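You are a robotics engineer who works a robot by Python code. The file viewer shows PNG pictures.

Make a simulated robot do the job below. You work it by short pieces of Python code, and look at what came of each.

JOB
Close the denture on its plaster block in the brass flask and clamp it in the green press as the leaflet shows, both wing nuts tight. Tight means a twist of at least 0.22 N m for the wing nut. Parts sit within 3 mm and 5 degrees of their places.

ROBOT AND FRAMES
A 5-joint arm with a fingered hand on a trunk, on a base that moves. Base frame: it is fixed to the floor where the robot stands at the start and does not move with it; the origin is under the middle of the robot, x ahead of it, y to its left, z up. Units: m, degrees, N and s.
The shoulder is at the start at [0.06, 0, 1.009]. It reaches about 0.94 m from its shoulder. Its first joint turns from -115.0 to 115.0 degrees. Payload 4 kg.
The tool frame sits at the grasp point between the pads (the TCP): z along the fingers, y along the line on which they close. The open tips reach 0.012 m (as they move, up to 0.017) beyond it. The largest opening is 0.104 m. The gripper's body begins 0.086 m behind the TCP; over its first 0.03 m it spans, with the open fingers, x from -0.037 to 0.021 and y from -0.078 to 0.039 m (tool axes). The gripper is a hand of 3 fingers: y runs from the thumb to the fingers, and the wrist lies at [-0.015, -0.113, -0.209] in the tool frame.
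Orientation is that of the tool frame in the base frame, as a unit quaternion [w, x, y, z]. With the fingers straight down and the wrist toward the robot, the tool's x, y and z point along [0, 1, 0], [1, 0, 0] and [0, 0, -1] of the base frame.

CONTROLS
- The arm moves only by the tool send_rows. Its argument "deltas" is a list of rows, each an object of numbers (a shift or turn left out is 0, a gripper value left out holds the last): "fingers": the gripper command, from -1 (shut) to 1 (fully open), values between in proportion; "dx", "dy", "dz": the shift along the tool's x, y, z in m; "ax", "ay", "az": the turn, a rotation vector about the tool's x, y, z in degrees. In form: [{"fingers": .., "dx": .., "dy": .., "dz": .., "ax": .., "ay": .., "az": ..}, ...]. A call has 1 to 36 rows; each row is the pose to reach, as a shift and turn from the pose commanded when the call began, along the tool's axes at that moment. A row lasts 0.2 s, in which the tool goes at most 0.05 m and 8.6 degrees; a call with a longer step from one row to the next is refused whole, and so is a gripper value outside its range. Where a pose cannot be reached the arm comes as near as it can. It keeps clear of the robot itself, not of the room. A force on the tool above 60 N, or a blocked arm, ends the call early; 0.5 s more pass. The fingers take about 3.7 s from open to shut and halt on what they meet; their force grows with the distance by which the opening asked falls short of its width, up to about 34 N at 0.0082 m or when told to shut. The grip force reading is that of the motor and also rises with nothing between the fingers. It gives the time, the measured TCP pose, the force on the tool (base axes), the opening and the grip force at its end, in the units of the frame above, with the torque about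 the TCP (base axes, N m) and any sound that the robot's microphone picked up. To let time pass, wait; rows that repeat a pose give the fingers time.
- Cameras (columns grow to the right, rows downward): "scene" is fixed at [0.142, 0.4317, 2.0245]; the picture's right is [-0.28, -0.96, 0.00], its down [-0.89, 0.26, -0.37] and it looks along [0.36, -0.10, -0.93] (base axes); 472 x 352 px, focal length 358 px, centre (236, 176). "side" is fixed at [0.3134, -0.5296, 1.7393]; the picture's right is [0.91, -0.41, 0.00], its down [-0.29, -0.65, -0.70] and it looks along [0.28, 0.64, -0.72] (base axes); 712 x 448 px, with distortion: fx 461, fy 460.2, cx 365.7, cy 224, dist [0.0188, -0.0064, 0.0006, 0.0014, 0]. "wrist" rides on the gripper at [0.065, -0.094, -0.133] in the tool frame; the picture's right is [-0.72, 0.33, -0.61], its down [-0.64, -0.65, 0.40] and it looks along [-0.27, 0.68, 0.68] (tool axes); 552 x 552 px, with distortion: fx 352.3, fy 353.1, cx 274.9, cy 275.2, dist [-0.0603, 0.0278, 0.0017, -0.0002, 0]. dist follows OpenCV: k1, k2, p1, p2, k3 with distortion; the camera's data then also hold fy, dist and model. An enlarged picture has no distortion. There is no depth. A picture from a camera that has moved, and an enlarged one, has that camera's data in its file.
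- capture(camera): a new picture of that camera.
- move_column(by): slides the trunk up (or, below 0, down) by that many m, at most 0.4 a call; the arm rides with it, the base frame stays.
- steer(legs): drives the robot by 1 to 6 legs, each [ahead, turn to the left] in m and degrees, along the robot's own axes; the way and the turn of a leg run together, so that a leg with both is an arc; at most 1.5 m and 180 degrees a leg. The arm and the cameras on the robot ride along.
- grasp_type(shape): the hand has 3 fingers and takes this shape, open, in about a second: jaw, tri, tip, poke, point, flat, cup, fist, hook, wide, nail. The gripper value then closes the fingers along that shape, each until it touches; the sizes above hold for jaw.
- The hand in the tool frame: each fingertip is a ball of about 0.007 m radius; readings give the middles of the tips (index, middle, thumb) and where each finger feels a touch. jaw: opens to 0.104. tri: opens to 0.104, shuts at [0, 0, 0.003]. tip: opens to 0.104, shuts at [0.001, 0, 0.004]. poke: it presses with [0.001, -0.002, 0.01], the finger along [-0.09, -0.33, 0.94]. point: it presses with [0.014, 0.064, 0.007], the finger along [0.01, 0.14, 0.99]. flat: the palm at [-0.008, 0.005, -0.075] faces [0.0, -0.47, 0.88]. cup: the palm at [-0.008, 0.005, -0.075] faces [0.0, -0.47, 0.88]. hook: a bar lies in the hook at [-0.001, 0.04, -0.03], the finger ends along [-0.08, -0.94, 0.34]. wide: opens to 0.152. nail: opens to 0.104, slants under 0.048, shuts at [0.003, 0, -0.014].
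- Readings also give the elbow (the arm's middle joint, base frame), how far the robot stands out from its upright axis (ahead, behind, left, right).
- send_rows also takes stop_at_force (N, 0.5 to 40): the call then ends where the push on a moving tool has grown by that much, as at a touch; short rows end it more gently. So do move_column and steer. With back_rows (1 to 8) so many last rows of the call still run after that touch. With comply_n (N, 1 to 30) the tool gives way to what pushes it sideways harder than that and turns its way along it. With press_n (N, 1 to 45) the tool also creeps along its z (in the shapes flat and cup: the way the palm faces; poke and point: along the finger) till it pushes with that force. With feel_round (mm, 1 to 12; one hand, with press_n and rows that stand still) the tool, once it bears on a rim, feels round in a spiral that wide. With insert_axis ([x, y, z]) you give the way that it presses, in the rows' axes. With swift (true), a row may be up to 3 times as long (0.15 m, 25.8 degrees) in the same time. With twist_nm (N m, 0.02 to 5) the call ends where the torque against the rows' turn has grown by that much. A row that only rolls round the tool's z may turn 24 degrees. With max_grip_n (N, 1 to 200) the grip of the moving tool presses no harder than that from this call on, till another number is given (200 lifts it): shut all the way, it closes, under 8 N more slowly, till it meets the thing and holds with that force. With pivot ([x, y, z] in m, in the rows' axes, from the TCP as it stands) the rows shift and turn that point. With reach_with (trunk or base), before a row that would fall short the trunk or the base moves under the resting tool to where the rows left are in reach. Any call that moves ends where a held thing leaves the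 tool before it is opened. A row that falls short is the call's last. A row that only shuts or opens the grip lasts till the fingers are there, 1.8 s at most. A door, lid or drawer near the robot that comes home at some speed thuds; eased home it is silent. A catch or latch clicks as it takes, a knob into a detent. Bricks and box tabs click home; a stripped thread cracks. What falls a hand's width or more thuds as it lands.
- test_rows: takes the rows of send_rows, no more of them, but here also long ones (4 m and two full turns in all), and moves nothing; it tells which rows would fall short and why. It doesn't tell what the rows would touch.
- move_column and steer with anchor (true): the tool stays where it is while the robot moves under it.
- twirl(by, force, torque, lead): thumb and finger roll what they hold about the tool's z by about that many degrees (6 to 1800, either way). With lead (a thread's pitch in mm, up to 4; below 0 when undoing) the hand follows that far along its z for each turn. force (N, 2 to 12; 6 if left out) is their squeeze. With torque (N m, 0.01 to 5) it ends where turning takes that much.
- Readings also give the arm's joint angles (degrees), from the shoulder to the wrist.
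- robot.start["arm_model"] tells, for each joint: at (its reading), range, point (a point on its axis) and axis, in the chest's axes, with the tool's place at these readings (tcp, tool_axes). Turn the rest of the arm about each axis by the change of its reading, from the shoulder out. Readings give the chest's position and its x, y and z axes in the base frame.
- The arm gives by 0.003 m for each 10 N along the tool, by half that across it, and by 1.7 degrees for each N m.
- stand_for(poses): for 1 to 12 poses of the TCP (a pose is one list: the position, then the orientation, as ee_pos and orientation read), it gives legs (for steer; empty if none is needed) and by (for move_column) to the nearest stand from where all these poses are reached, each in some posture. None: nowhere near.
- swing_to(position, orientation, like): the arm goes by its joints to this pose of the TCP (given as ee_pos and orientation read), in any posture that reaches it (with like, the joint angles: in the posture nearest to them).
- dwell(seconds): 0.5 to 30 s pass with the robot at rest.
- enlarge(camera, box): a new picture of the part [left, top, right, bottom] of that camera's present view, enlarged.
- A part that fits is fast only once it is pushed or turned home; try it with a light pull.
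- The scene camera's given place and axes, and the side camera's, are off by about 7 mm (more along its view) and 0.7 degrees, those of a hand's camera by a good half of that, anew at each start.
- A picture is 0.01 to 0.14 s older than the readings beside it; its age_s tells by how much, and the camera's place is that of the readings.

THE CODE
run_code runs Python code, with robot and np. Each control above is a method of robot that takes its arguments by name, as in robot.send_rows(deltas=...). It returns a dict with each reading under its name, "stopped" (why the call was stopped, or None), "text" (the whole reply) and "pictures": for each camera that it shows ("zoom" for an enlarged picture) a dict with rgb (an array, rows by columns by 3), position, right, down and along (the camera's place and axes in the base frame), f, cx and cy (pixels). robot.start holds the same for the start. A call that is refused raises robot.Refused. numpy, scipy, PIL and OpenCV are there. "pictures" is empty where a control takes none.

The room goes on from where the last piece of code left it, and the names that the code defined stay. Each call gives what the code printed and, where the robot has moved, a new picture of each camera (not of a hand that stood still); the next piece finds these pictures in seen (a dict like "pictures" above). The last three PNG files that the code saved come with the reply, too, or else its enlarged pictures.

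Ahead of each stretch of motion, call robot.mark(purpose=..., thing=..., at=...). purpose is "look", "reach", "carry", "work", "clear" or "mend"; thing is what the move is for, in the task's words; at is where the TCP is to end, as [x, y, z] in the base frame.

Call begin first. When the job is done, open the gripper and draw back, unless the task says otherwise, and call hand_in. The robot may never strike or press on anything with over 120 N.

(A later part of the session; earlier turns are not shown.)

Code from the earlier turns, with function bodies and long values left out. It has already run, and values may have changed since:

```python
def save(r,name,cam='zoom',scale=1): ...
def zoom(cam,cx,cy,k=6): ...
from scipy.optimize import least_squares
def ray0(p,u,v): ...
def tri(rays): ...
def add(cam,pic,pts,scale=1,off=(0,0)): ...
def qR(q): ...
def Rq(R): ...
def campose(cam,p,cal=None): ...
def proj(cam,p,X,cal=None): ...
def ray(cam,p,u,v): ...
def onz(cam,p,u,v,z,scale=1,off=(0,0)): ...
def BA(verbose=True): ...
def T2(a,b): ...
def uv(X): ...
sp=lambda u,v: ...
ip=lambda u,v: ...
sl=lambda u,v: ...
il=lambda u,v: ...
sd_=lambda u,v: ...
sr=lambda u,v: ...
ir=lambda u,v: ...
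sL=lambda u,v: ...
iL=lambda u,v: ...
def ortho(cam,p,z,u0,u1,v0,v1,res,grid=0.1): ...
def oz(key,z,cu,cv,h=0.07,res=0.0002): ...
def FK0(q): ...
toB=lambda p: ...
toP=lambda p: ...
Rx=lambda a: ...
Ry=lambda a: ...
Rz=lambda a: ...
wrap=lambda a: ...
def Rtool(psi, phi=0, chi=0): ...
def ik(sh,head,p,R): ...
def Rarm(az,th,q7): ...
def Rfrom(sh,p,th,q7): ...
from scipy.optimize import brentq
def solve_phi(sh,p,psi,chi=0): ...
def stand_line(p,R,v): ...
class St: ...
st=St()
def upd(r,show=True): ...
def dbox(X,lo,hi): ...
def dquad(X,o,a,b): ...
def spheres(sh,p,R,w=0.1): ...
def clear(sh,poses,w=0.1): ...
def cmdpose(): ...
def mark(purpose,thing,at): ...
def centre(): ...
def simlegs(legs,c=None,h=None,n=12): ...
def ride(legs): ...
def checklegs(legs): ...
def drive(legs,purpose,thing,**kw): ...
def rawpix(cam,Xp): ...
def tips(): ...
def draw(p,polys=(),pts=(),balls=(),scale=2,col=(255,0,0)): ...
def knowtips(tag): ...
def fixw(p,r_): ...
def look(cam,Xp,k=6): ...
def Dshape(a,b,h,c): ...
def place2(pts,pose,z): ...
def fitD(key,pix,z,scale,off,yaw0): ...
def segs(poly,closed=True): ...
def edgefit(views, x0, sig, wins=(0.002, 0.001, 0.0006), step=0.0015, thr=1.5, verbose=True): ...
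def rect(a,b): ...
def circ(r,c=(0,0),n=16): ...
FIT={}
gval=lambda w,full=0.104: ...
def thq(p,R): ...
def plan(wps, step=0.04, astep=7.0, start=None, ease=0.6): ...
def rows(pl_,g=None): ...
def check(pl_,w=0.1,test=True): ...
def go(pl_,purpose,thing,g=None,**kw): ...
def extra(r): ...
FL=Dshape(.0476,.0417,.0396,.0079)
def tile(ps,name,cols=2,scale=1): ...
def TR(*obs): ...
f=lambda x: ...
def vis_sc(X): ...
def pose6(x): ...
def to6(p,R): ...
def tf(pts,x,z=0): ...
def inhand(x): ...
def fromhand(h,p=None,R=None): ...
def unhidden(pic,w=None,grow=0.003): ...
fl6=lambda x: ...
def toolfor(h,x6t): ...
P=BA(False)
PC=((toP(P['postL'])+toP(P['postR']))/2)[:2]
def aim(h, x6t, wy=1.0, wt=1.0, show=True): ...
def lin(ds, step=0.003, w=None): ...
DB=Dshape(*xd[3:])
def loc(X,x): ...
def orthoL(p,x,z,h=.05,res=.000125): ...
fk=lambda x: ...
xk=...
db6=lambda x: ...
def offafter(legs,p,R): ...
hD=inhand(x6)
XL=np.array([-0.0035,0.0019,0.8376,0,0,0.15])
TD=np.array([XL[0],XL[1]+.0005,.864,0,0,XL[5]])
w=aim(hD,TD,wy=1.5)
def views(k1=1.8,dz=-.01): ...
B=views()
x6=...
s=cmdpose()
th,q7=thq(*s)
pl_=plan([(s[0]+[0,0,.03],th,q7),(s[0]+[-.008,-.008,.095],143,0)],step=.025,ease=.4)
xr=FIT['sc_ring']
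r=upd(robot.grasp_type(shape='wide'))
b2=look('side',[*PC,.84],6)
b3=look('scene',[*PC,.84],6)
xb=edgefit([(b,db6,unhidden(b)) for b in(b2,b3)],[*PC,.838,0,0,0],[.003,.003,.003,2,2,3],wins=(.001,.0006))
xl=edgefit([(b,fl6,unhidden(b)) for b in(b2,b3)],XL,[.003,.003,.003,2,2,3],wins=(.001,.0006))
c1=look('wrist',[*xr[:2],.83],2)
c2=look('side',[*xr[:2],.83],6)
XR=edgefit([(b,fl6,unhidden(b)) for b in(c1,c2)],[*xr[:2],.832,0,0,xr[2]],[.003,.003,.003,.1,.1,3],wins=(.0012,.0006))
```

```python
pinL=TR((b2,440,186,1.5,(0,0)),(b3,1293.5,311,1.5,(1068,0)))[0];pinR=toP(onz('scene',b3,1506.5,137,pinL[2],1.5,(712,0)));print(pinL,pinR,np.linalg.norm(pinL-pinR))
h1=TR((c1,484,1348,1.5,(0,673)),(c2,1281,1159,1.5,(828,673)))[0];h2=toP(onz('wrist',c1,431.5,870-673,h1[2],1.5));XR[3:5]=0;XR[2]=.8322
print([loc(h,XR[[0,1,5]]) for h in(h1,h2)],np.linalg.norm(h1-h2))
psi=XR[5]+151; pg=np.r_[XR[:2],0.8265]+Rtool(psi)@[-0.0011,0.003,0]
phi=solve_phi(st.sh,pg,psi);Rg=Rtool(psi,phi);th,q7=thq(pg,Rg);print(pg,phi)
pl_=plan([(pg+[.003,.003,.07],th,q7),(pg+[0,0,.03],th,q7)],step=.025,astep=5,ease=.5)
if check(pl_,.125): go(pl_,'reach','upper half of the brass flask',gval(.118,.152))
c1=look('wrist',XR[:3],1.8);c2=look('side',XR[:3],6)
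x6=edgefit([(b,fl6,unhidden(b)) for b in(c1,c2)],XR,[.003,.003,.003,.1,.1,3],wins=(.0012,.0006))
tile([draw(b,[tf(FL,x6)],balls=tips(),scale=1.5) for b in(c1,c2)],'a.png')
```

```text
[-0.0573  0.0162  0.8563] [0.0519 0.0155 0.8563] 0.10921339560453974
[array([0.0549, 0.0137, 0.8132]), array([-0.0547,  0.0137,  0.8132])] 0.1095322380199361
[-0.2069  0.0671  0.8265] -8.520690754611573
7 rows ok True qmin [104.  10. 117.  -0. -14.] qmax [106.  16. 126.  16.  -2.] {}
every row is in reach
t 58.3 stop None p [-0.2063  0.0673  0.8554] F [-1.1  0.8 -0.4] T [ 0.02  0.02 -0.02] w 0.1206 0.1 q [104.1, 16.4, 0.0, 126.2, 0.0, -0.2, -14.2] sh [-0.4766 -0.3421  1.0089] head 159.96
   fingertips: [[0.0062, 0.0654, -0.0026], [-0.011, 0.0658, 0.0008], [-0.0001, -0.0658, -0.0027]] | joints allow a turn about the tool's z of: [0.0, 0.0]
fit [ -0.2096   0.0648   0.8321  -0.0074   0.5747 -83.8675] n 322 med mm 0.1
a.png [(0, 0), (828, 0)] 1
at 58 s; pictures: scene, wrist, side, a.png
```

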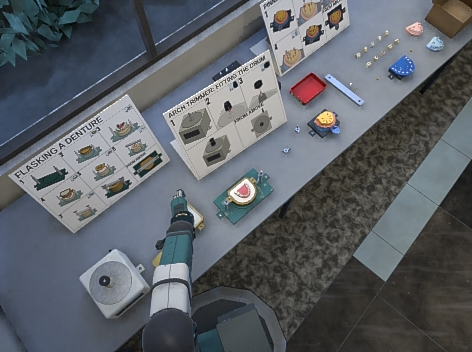

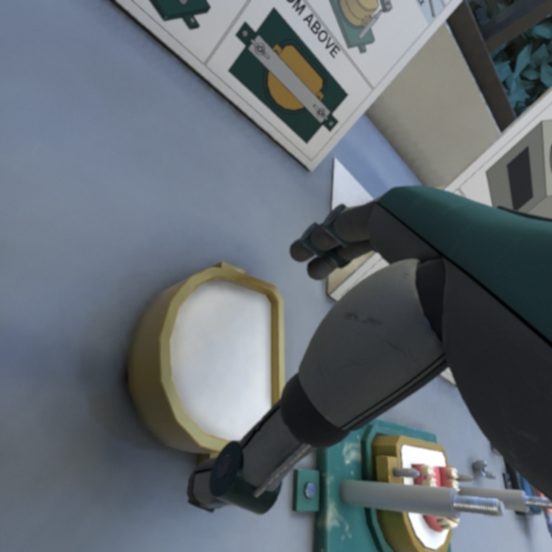

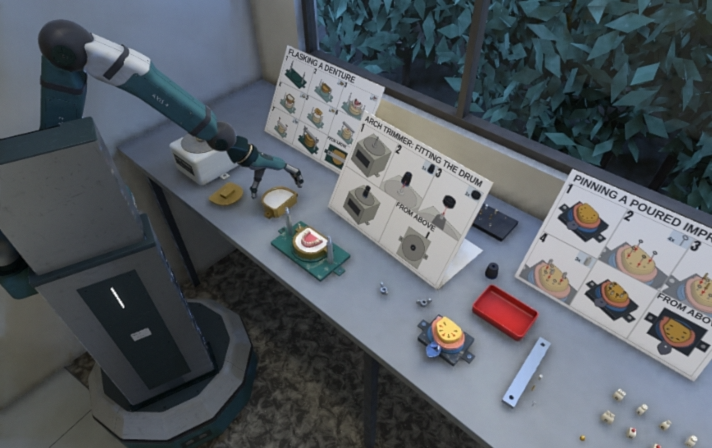

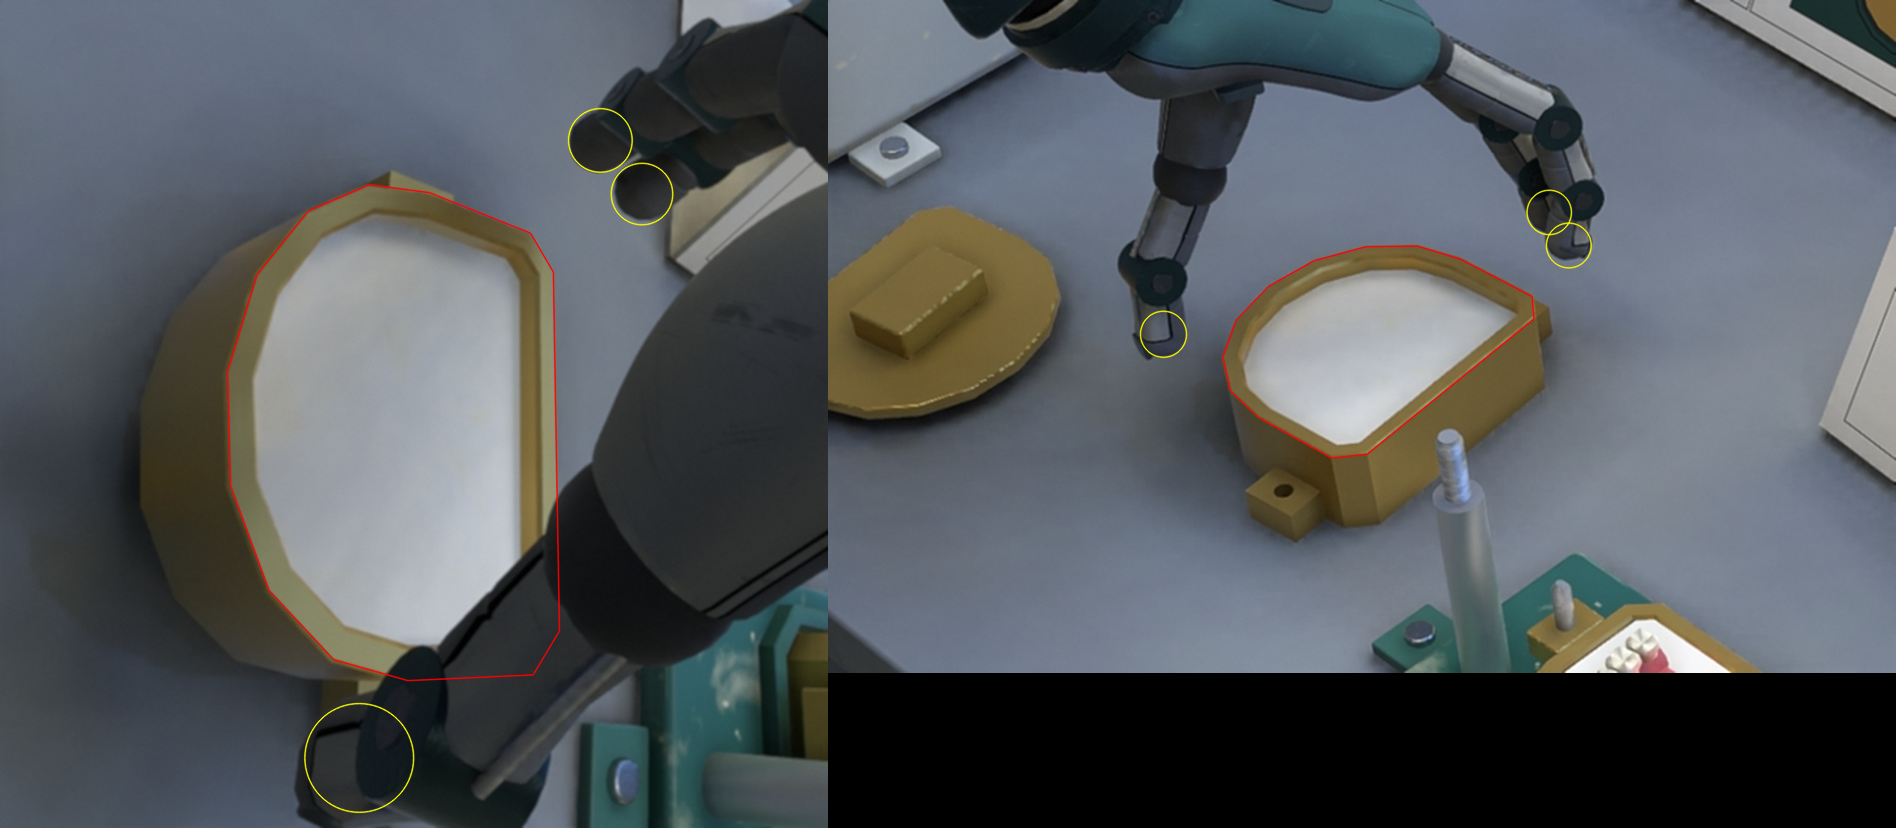

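```python
pg=np.r_[-0.2094,0.0648,0.825]+Rtool(psi)@[-0.0011,0.003,0]
r=go(plan([(pg+[0,0,.015],th,q7),(pg,th,q7)],step=.01),'reach','upper half of the brass flask')
if np.linalg.norm(st.F)<4:
    r=upd(robot.send_rows(deltas=[dict(fingers=-1)],max_grip_n=28));extra(r)
B=views(dz=0)
x6=edgefit([(b,fl6,unhidden(b)) for b in B[:2]],XR,[.003,.003,.003,.3,.3,3],wins=(.002,.001,.0006));hR=inhand(x6)
tile([draw(b,[tf(FL,x6)],balls=tips(),scale=1.5) for b in B[:2]],'a.png')
```

```text
t 59.5 stop None p [-0.2083  0.067   0.8235] F [ 0.3  0.2 -0.2] T [0. 0. 0.] w 0.1193 0.0 q [104.0, 20.7, 0.0, 127.2, 0.0, -5.5, -14.1] sh [-0.4768 -0.3414  1.0093] head 159.96
   fingertips: [[0.0062, 0.0654, -0.0026], [-0.011, 0.0658, 0.0008], [-0.0002, -0.0667, -0.0015]] | joints allow a turn about the tool's z of: [0.0, 0.0]
t 61.4 stop None p [-0.2087  0.0664  0.8228] F [ 0.8 -1.7  0.5] T [ 0.05 -0.02  0.02] w 0.0954 27.9 q [103.9, 20.5, 0.0, 127.5, 0.0, -6.0, -14.0] sh [-0.4765 -0.3425  1.0076] head 159.95
   mean force: [-0.63, 0.47, 0.96] | fingertips: [[0.0068, 0.0552, 0.0041], [-0.0125, 0.0586, 0.0034], [0.0007, -0.052, 0.003]] | touch: [[0.0052, 0.0498, -0.006], [-0.0105, 0.0551, 0.004], [0.0003, -0.0455, -0.0077]] | joints allow a turn about the tool's z of: [0.0, 0.0]
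fit [ -0.2097   0.0656   0.8314   0.2201   0.5776 -84.2364] n 231 med mm 0.12
a.png [(0, 0), (828, 0)] 1
at 61 s; pictures: scene, wrist, side, a.png
```

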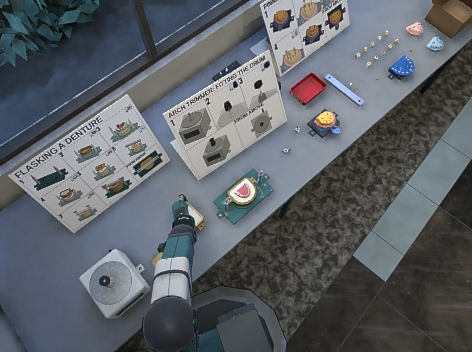

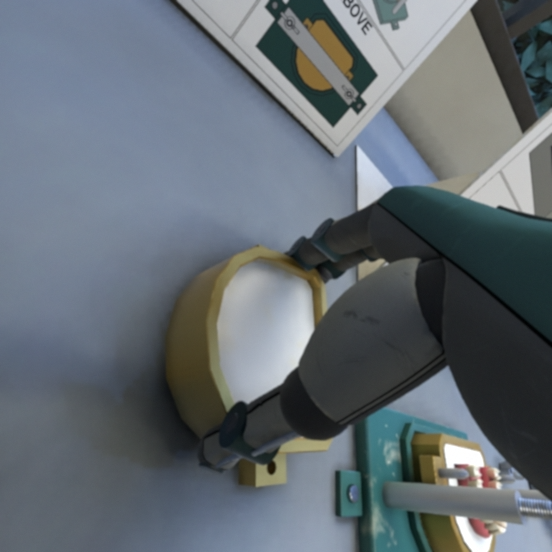

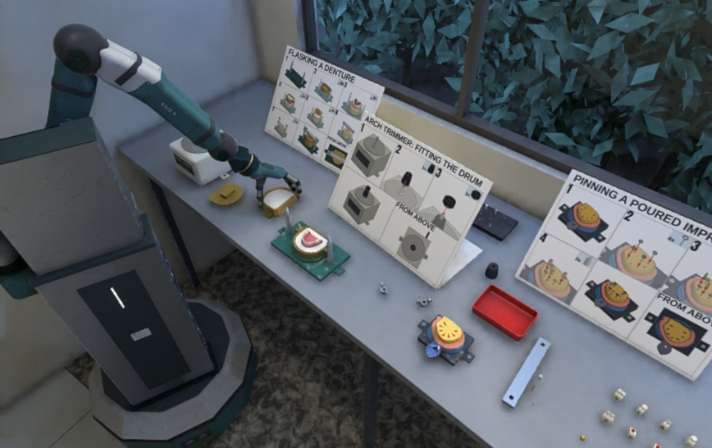

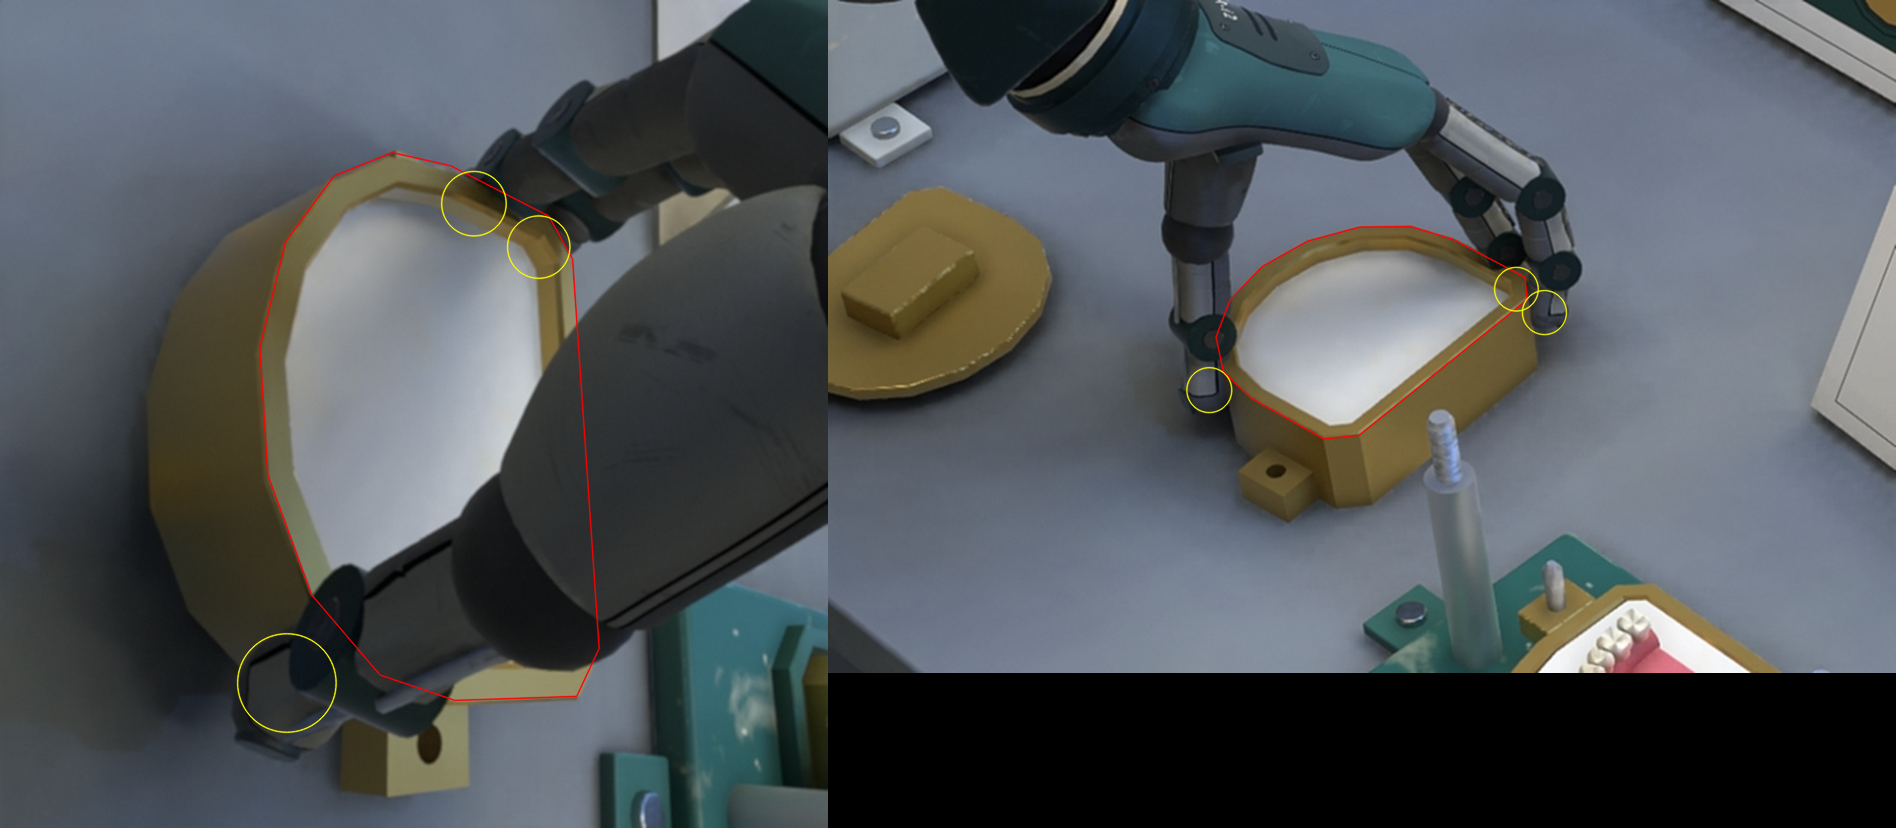

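```python
print([loc(t,x6[[0,1,5]]) for t in tips()])
s=cmdpose();th,q7=thq(*s)
pl_=plan([(s[0]+[0,0,.035],th,q7)],step=.01,ease=.4)
go(pl_,'carry','upper half of the brass flask')
B=views(dz=0);print(fromhand(hR))
x6=edgefit([(b,fl6,unhidden(b)) for b in B[:2]],fromhand(hR),[.003,.003,.003,5,5,3],wins=(.003,.002,.001,.0006))
tile([draw(b,[tf(FL,x6)],balls=tips(),scale=1.5) for b in B[:2]],'a.png')
```

```text
[array([-0.0521,  0.022 ,  0.8178]), array([-0.0461,  0.0403,  0.8214]), array([ 0.045 , -0.0239,  0.8196])]
t 62.8 stop None p [-0.2085  0.0668  0.8594] F [ 0.1  0.4 -5.8] T [-0.    0.04 -0.02] w 0.0961 28.5 q [103.9, 15.6, 0.0, 126.5, 0.0, 0.0, -14.0] sh [-0.4766 -0.3427  1.0083] head 159.96
   fingertips: [[0.0068, 0.0552, 0.0041], [-0.0111, 0.0593, 0.0044], [0.0007, -0.052, 0.003]] | touch: [[0.0062, 0.0502, -0.0092], [-0.0098, 0.0553, 0.0041], [0.0, -0.0457, -0.0062]] | joints allow a turn about the tool's z of: [0.0, 0.0]
[ -0.2095   0.0661   0.868    0.0303   0.7485 -84.2555]
fit [ -0.2093   0.064    0.8702  -0.4594  -2.3311 -83.5448] n 200 med mm 0.14
a.png [(0, 0), (828, 0)] 1
at 63 s; pictures: scene, wrist, side, a.png
```

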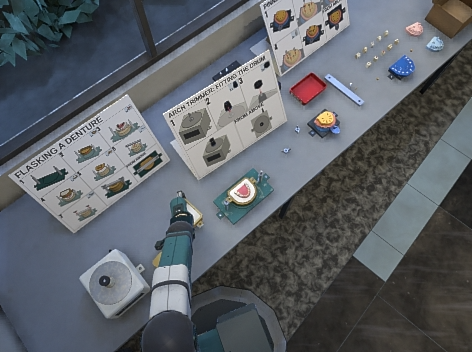

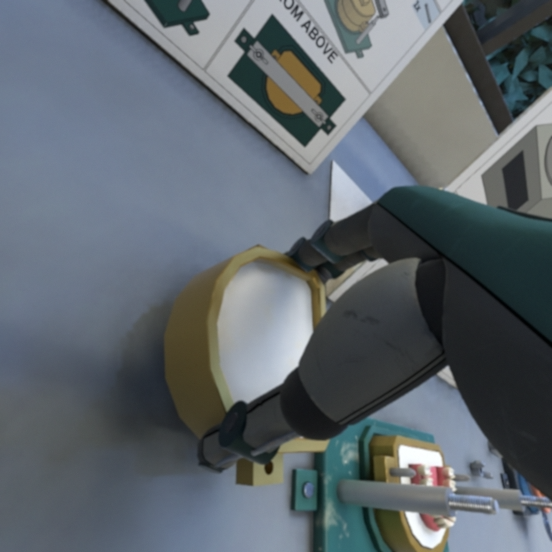

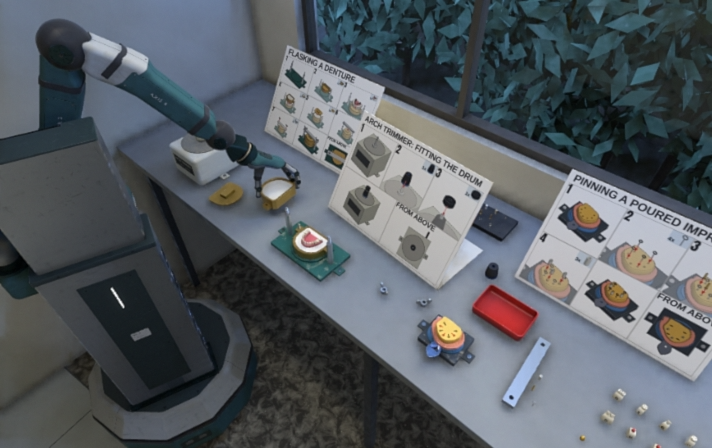

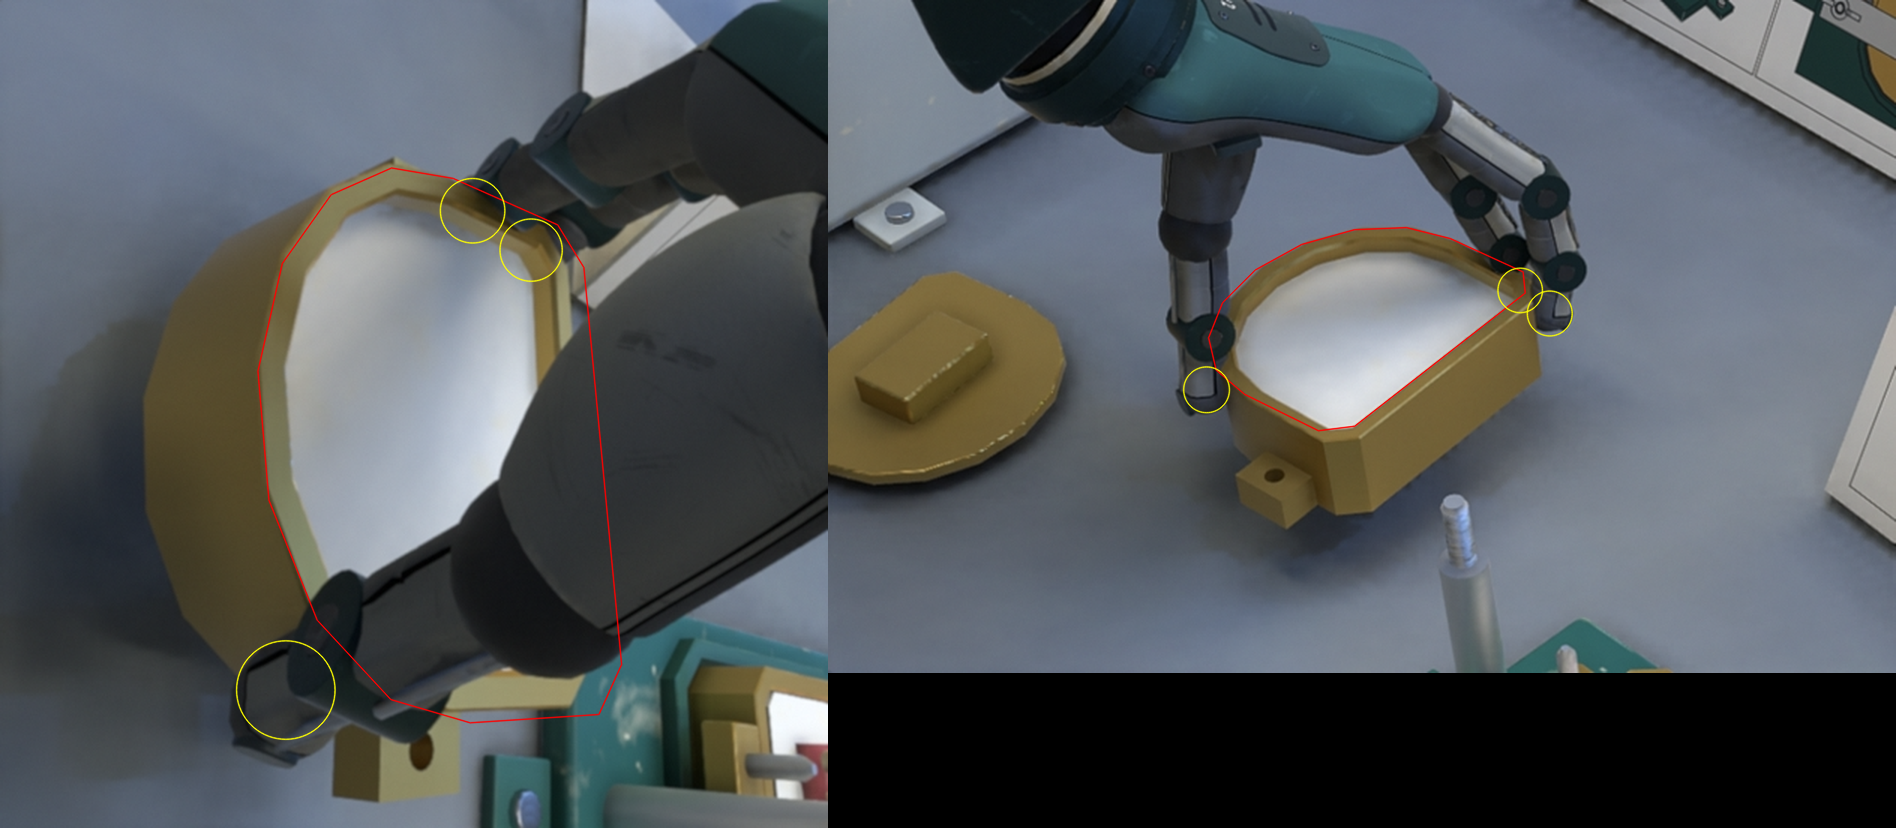

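```python
def ptfit(obs,x0,sig=(.01,.01,.01,10,10,10)):
    def res(x):
        r=[(x-x0)/np.array(sig)]
        for p,sc,off,pts in obs:
            for L,(u,v) in pts:
                X=tf(np.array([L]),x)[0];k=p['f']/np.linalg.norm(toB(X)-p['position'])
                r.append((proj(p['cam'],p,toB(X))-[(u-off[0]+.5)/sc-.5,(v-off[1]+.5)/sc-.5])/k/.0004)
        return np.concatenate(r)
    s=least_squares(res,x0,x_scale=sig);print('ptfit',s.x,'max mm',(np.abs(s.fun[6:]).max()*.4).round(2));return s.x
HR=(.0548,.0137,-.019);HLf=(-.0548,.0137,-.019)
x6=ptfit([(B[0],1.5,(0,0),[(HR,(421,751)),((.0476,.0317,0),(568,705)),((0,-.0417,0),(259,372)),((-.0337,-.0295,0),(328,189))]),(B[1],1.5,(828,0),[(HR,(1274,475)),((.0397,.0396,0),(1359,438)),((.0397,.0396,-.0317),(1370,511)),((.0476,.0317,0),(1323,442)),((-.0397,.0396,-.0317),(1541,376))])],fromhand(hR))
def ringsegs(pic):
    o=toP(pic['position'])
    def fn(x):
        T=tf(FL,x);Bm=tf(FL,x,-.0317);return segs(T)+[(Bm[i],Bm[(i+1)%13]) for i in vis]
    T=tf(FL,x6);vis=[i for i in range(13) if np.cross(T[(i+1)%13]-T[i],o-T[i])[2]>0]
    return fn
x6=edgefit([(b,ringsegs(b),unhidden(b)) for b in B[:2]],x6,[.003,.003,.003,5,5,3],wins=(.0008,.0005));hR=inhand(x6)
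tile([draw(b,[tf(FL,x6),tf(FL,x6,-.0317)],tf(np.array([HR,HLf]),x6),scale=1.5) for b in B[:2]],'a.png')
TRg=np.array([-0.0028,0.0022,0.869,0,0,-0.15])
pt_,Rt=toolfor(hR,TRg+[0,0,.015,0,0,0]); 
for v in(-.33,-.35,-.37):
    sE=np.r_[stand_line(pt_,Rt,v),1.009];k=ik(sE,135,pt_,Rt);pl0=np.array([-.3466,-.0127,.825])
    f_=solve_phi(sE,pl0,173.2);k2=ik(sE,135,pl0,Rtool(173.2,f_))
    print(sE,k['q'].round(),round(k['az'],1),clear(sE,[toolfor(hR,TRg)],.112),'lid',round(f_,1),round(k2['D'],3),round(k2['az'],1))
```

```text
ptfit [ -0.2093   0.0653   0.8669   0.3305   1.0575 -83.8107] max mm 1.46
fit [ -0.2091   0.0659   0.8669   0.2206   1.856  -84.4148] n 376 med mm 0.12
a.png [(0, 0), (828, 0)] 1
[ 0.3789 -0.33    1.009 ] [ -3.  16. 123.   3. -17.] 138.4 {'postL': (0.006, 'fing'), 'postR': (0.018, 'thumb')} lid -13.2 0.674 156.3
[ 0.4014 -0.35    1.009 ] [ -3.  20. 117.   5. -17.] 138.4 {'postL': (0.006, 'fing'), 'postR': (0.018, 'thumb')} lid -13.8 0.702 155.7
[ 0.424 -0.37   1.009] [ -3.  24. 111.   7. -17.] 138.4 {'postL': (0.006, 'fing'), 'postR': (0.018, 'thumb')} lid -14.2 0.73 155.1
at 63 s; pictures: a.png
```

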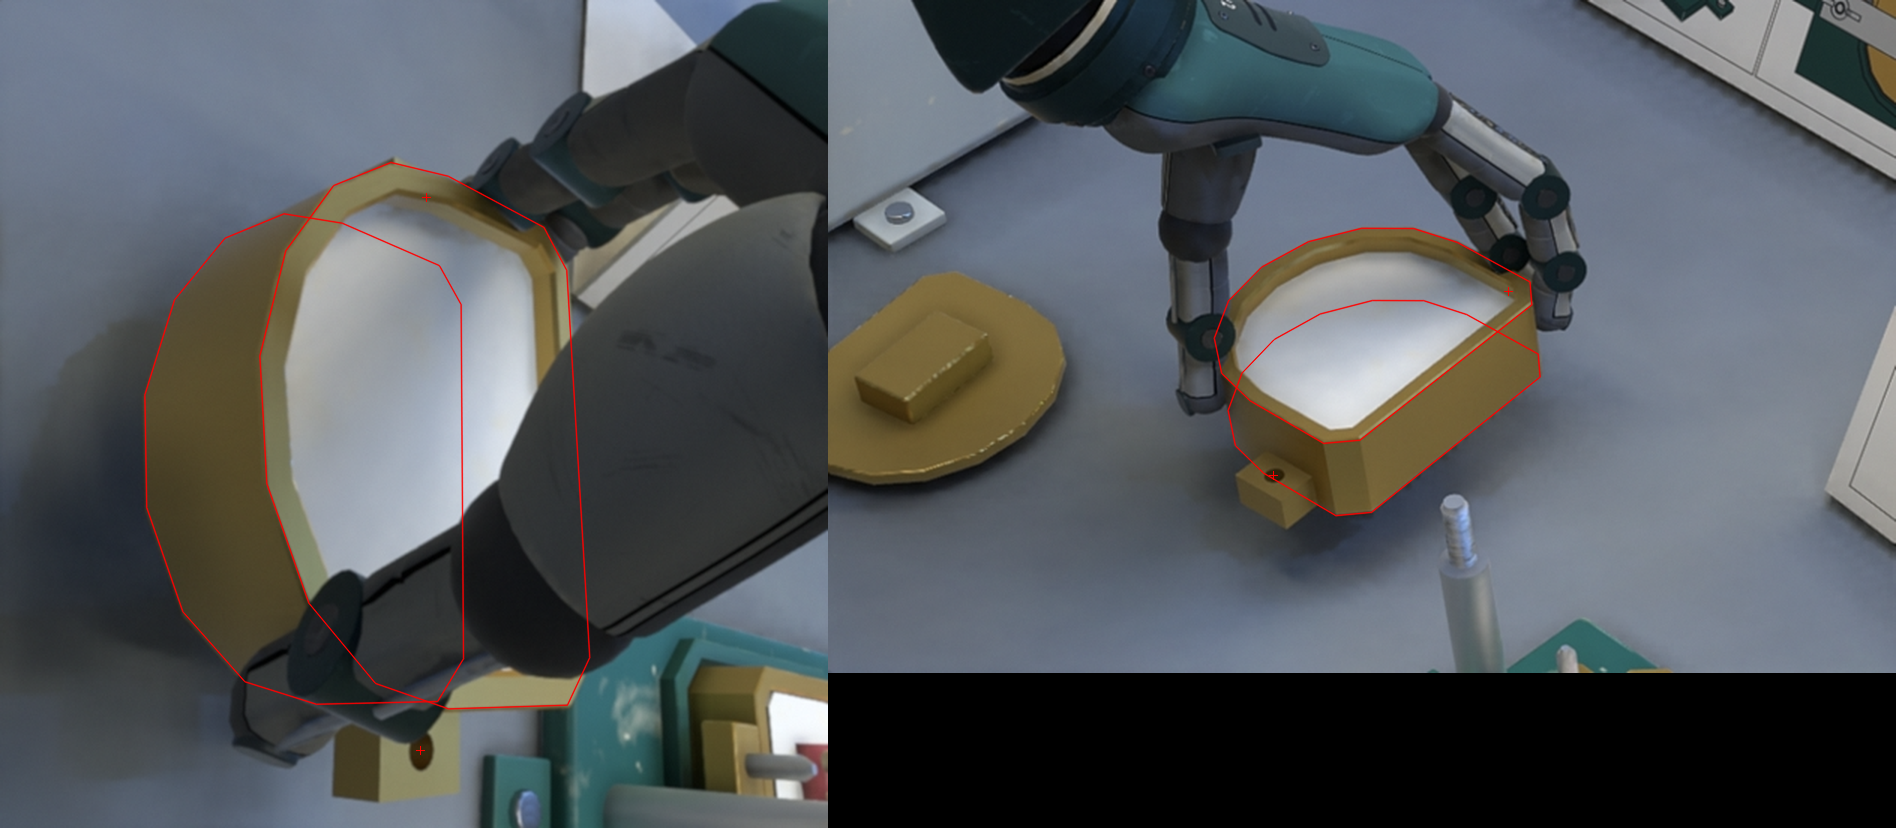

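```python
s=cmdpose();k=ik(sE,135,pt_,Rt)
pl_=plan([(s[0]+[-.005,0,.04],k['th'],k['q'][4]),([-.27,.075,.965],k['th'],k['q'][4])],step=.03,ease=.5)
if check(pl_,.1): go(pl_,'carry','upper half of the brass flask')
t1=180-st.head-0.2
L=brentq(lambda L:offafter([[-.36,t1],[-L,0]],pt_,Rt),0.3,0.9);legs=[[-.36,t1],[-L,0]];print(legs)
e=checklegs(legs);print(max(i[1][1] for i in ride(legs)))
```

```text
6 rows ok True qmin [ 97.   0. 125.   2. -17.] qmax [104.  14. 126.  16. -15.] {}
every row is in reach
t 64.4 stop None p [-0.2704  0.0737  0.9643] F [ 0.2 -0.6 -5.8] T [-0.01  0.06 -0.01] w 0.0959 28.1 q [96.7, 0.0, 0.0, 125.7, 0.0, 15.7, -16.6] sh [-0.4753 -0.3429  1.0092] head 159.96
   fingertips: [[0.0068, 0.0552, 0.0041], [-0.0111, 0.0593, 0.0044], [-0.0006, -0.0537, 0.0026]] | touch: [[0.0058, 0.0499, -0.007], [-0.0087, 0.0554, 0.0044], [-0.0004, -0.0467, -0.0073]] | joints allow a turn about the tool's z of: [0.0, 0.0]
[[-0.36, np.float64(19.8423785098086)], [-0.616146872971435, 0]]
end sh [ 0.4898 -0.4284  1.0092] head 179.8 tcp [0.5412 0.0331 0.9643] arm {'postL': (0.043, 'thumb'), 'postR': (0.043, 'thumb')} max v -0.363 leg 0.361 wall 0.431
0.07374582346245162
at 64 s; pictures: scene, wrist, side
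```

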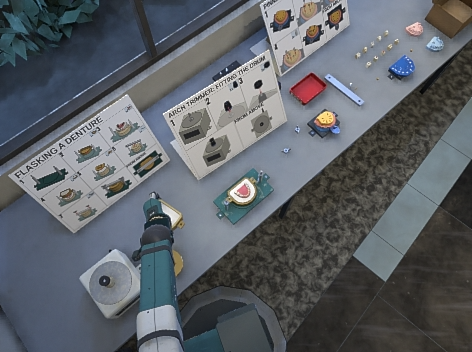

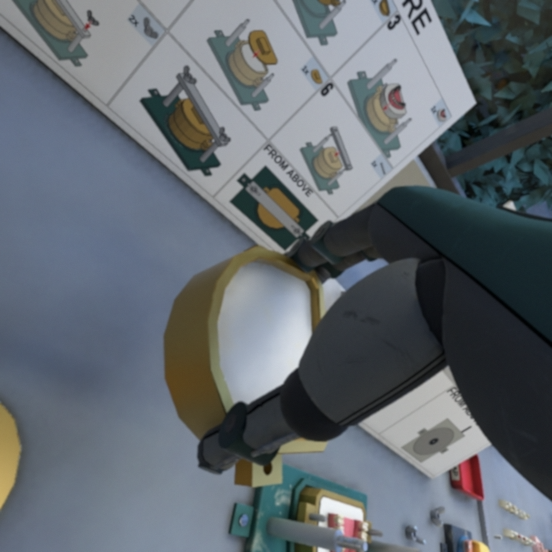

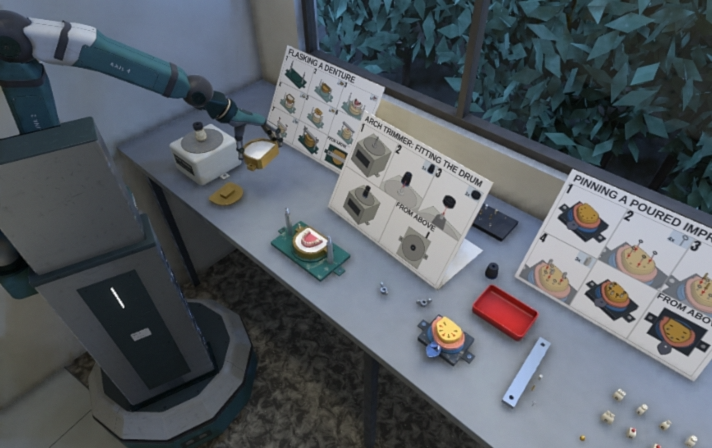

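```python
drive([[-.36,t1],[-(L-.09),0]],'carry','upper half of the brass flask')
BARV=[look('wrist',[.6,.07,.81],2.2)];NUTV=[look('wrist',toP(P['nut1']),6),look('wrist',toP(P['nut2']),6)]
L2_=brentq(lambda L:offafter([[-L,0]],pt_,Rt),-0.1,0.3);e=ride([[-L2_,0]])[-1];k=ik(e[0],e[4],pt_,Rt)
ph=np.r_[(pt_-(e[0]-st.sh))[:2],.962];print(L2_,ph)
pl_=plan([(ph,k['th'],k['q'][4])],step=.04,ease=.4)
if check(pl_,.1): go(pl_,'carry','upper half of the brass flask')
B=views(dz=0);x6=fromhand(hR);print(x6)
x6=edgefit([(b,ringsegs(b),unhidden(b)) for b in B],x6,[.003,.003,.003,5,5,3],wins=(.0012,.0008,.0005))
tile([draw(b,[tf(FL,x6),tf(FL,x6,-.0317)],tf(np.array([HR,HLf]),x6),scale=1.5) for b in B],'a.png')
tile([draw(b,pts=[toP(P[n]) for n in('barF','barN','nut1','nut2')],scale=1.2) for b in BARV+NUTV],'b.png',cols=3)
```

```text
end sh [ 0.3998 -0.4281  1.0092] head 179.8 tcp [0.4512 0.0334 0.9643] arm {'postL': (0.043, 'thumb'), 'postR': (0.043, 'thumb')} max v -0.363 leg 0.361 wall 0.431
t 69.4 stop None p [0.458  0.0301 0.9645] F [-0.5 -0.4 -6.2] T [-0.    0.04  0.01] w 0.0968 27.5 q [96.7, 0.0, 0.0, 125.6, 0.0, 15.7, -16.5] sh [ 0.4027 -0.4316  1.0086] head 179.3
time: 69.4
0.09212135816603532 [-0.0957  0.0042  0.962 ]
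16 rows ok True qmin [ 41.  -1.  83.  16. -17.] qmax [ 95.  31. 127.  27. -17.] {'postR': (0.042, 'thumb'), 'postL': (0.044, 'fing')}
every row is in reach
t 74.0 stop None p [-0.0935  0.0044  0.9638] F [ 0.8 -0.1 -5.9] T [-0.04  0.02 -0.03] w 0.0969 28.0 q [41.0, 30.4, 0.0, 83.9, 0.0, 26.9, -16.6] sh [ 0.4025 -0.4316  1.0091] head 179.3
   fingertips: [[0.0066, 0.055, 0.0044], [-0.0098, 0.0575, 0.0053], [0.0001, -0.0537, 0.0034]] | touch: [[0.0052, 0.0492, -0.0074], [-0.009, 0.0524, 0.0041], [-0.0001, -0.0485, -0.0068]] | joints allow a turn about the tool's z of: [0.0, 0.0]
[-0.0927  0.0035  0.9713  0.182   0.1619 -0.4017]
fit [-0.0935  0.0035  0.9706 -1.5447  1.5313  0.6225] n 259 med mm 0.14
a.png [(0, 0), (828, 0), (0, 828)] 1
b.png [(0, 0), (662, 0), (1324, 0)] 1
at 74 s; pictures: scene, wrist, side, a.png, b.png
```

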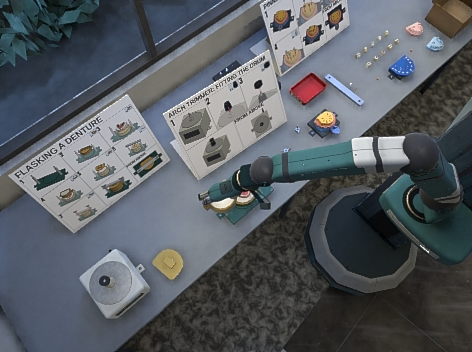

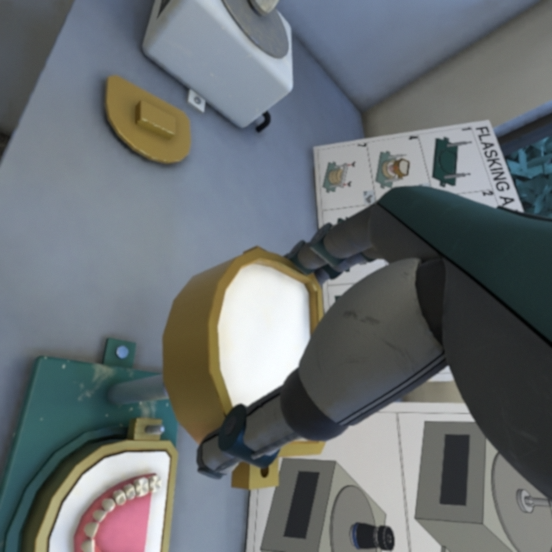

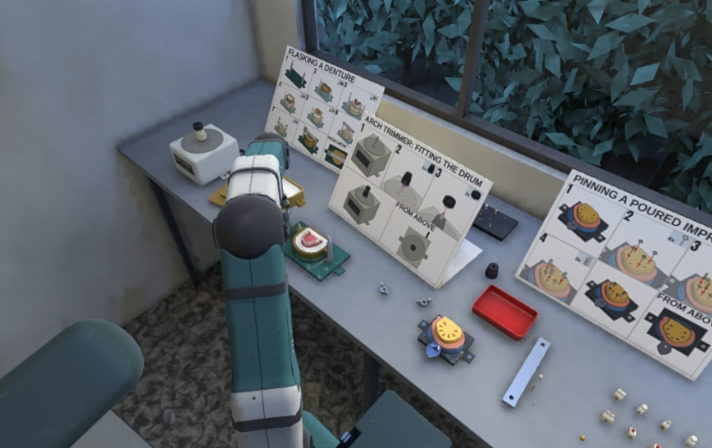

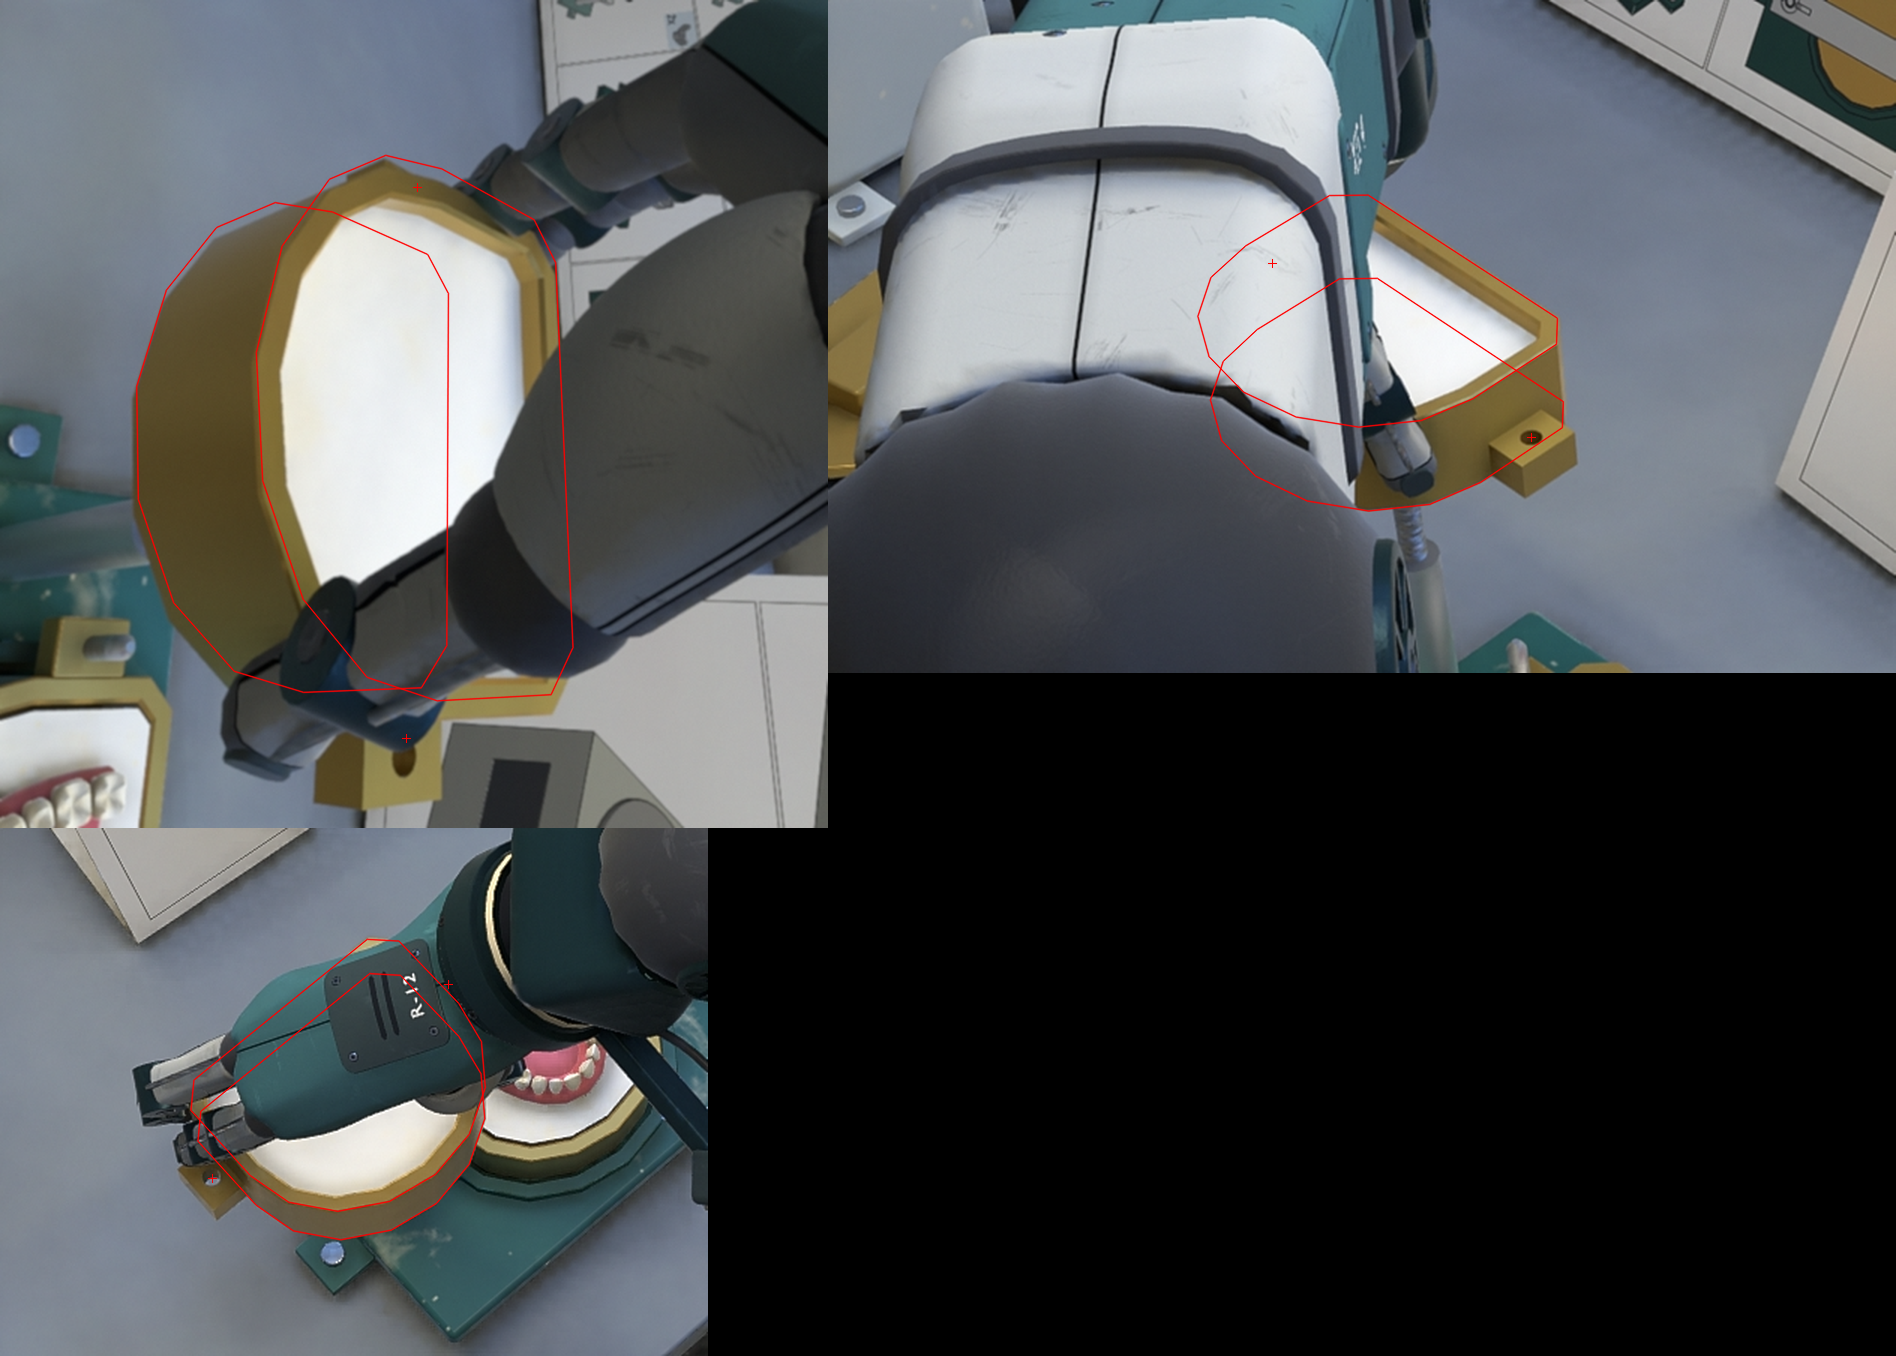

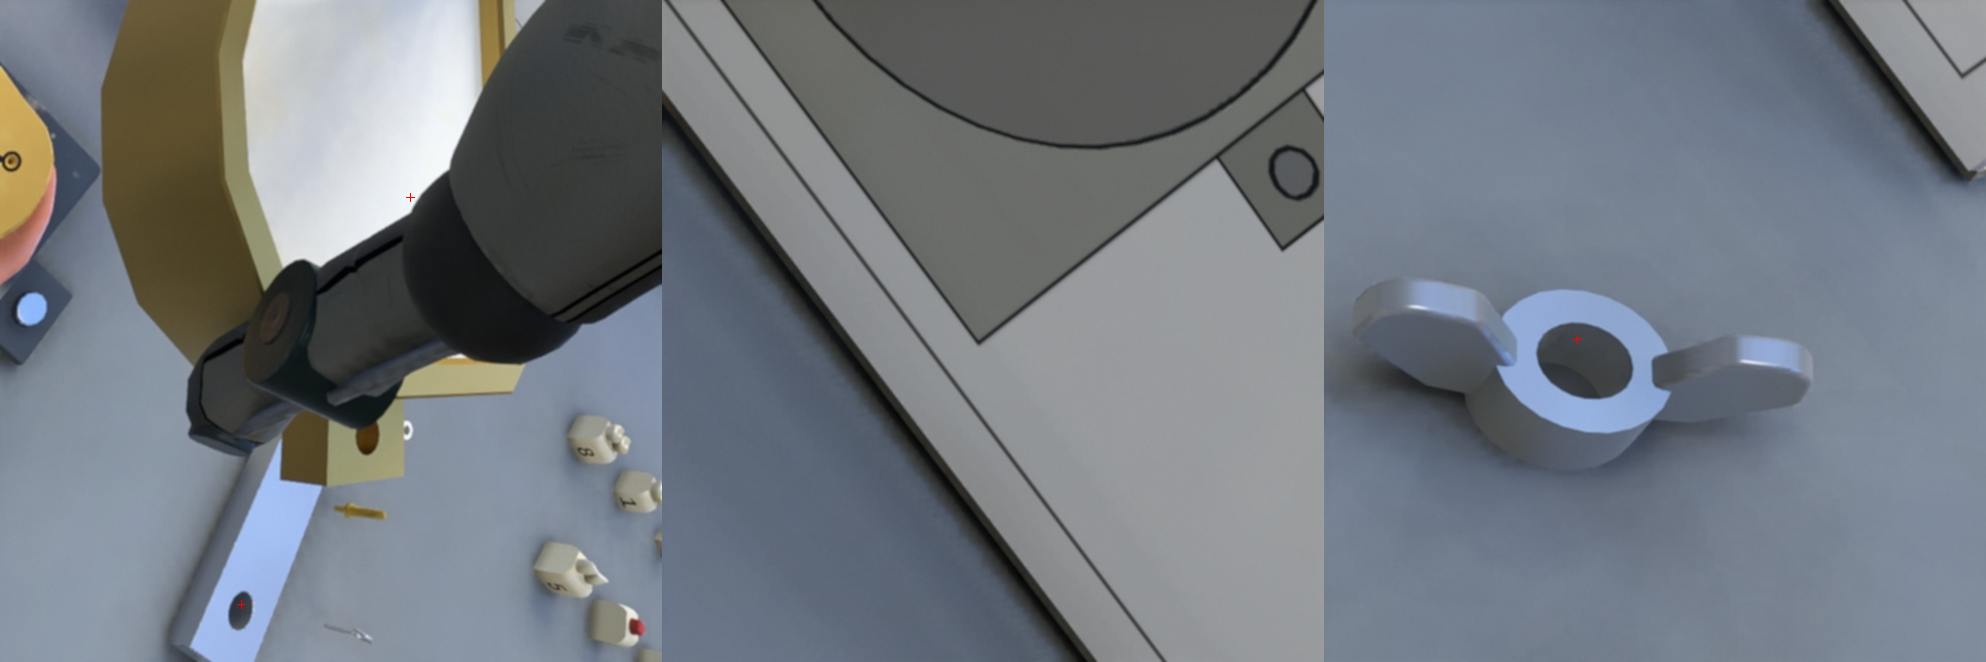

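```python
c1=look('wrist',pinL+[0.01,-.02,0],2.2);c2=look('wrist',toP(P['scrT'])+[.04,-.02,0],4)
kp=[toP(P[n]) for n in('scrT','postL','postR','scrL','scrR')]+[pinL,pinR]
tile([draw(b,[tf(FL,xl),place2(FL,xk,xk[3])],kp,scale=1.7) for b in(c1,c2)],'a.png')
print(cmdpose(),st.p,st.R,st.Rfk)
print(toP(onz('wrist',NUTV[1],1585-1324,361,P['nut2'][2],1.2))-toP(P['nut2']),toP(onz('wrist',BARV[0],240.5,610,P['barN'][2],1.2))-toP(P['barN']),toP(onz('wrist',BARV[0],32,309,P['scrB'][2],1.2))-toP(P['scrB']))
```

```text
a.png [(0, 0), (938, 0)] 1
(array([-0.0958,  0.0049,  0.9624]), array([[-0.4693, -0.8795,  0.0788],
       [-0.8649,  0.4758,  0.1596],
       [-0.1778,  0.0068, -0.984 ]])) [-0.0935  0.0044  0.9638] [[-0.4734 -0.8775  0.0767]
 [-0.8625  0.4795  0.1621]
 [-0.179   0.0106 -0.9838]] [[-0.4712 -0.8787  0.0763]
 [-0.8637  0.4773  0.1623]
 [-0.179   0.0106 -0.9838]]
[ 0.0023 -0.001   0.    ] [ 0.0009 -0.0012  0.    ] [ 0.0017 -0.0012  0.    ]
at 74 s; pictures: scene, wrist, side, a.png
```

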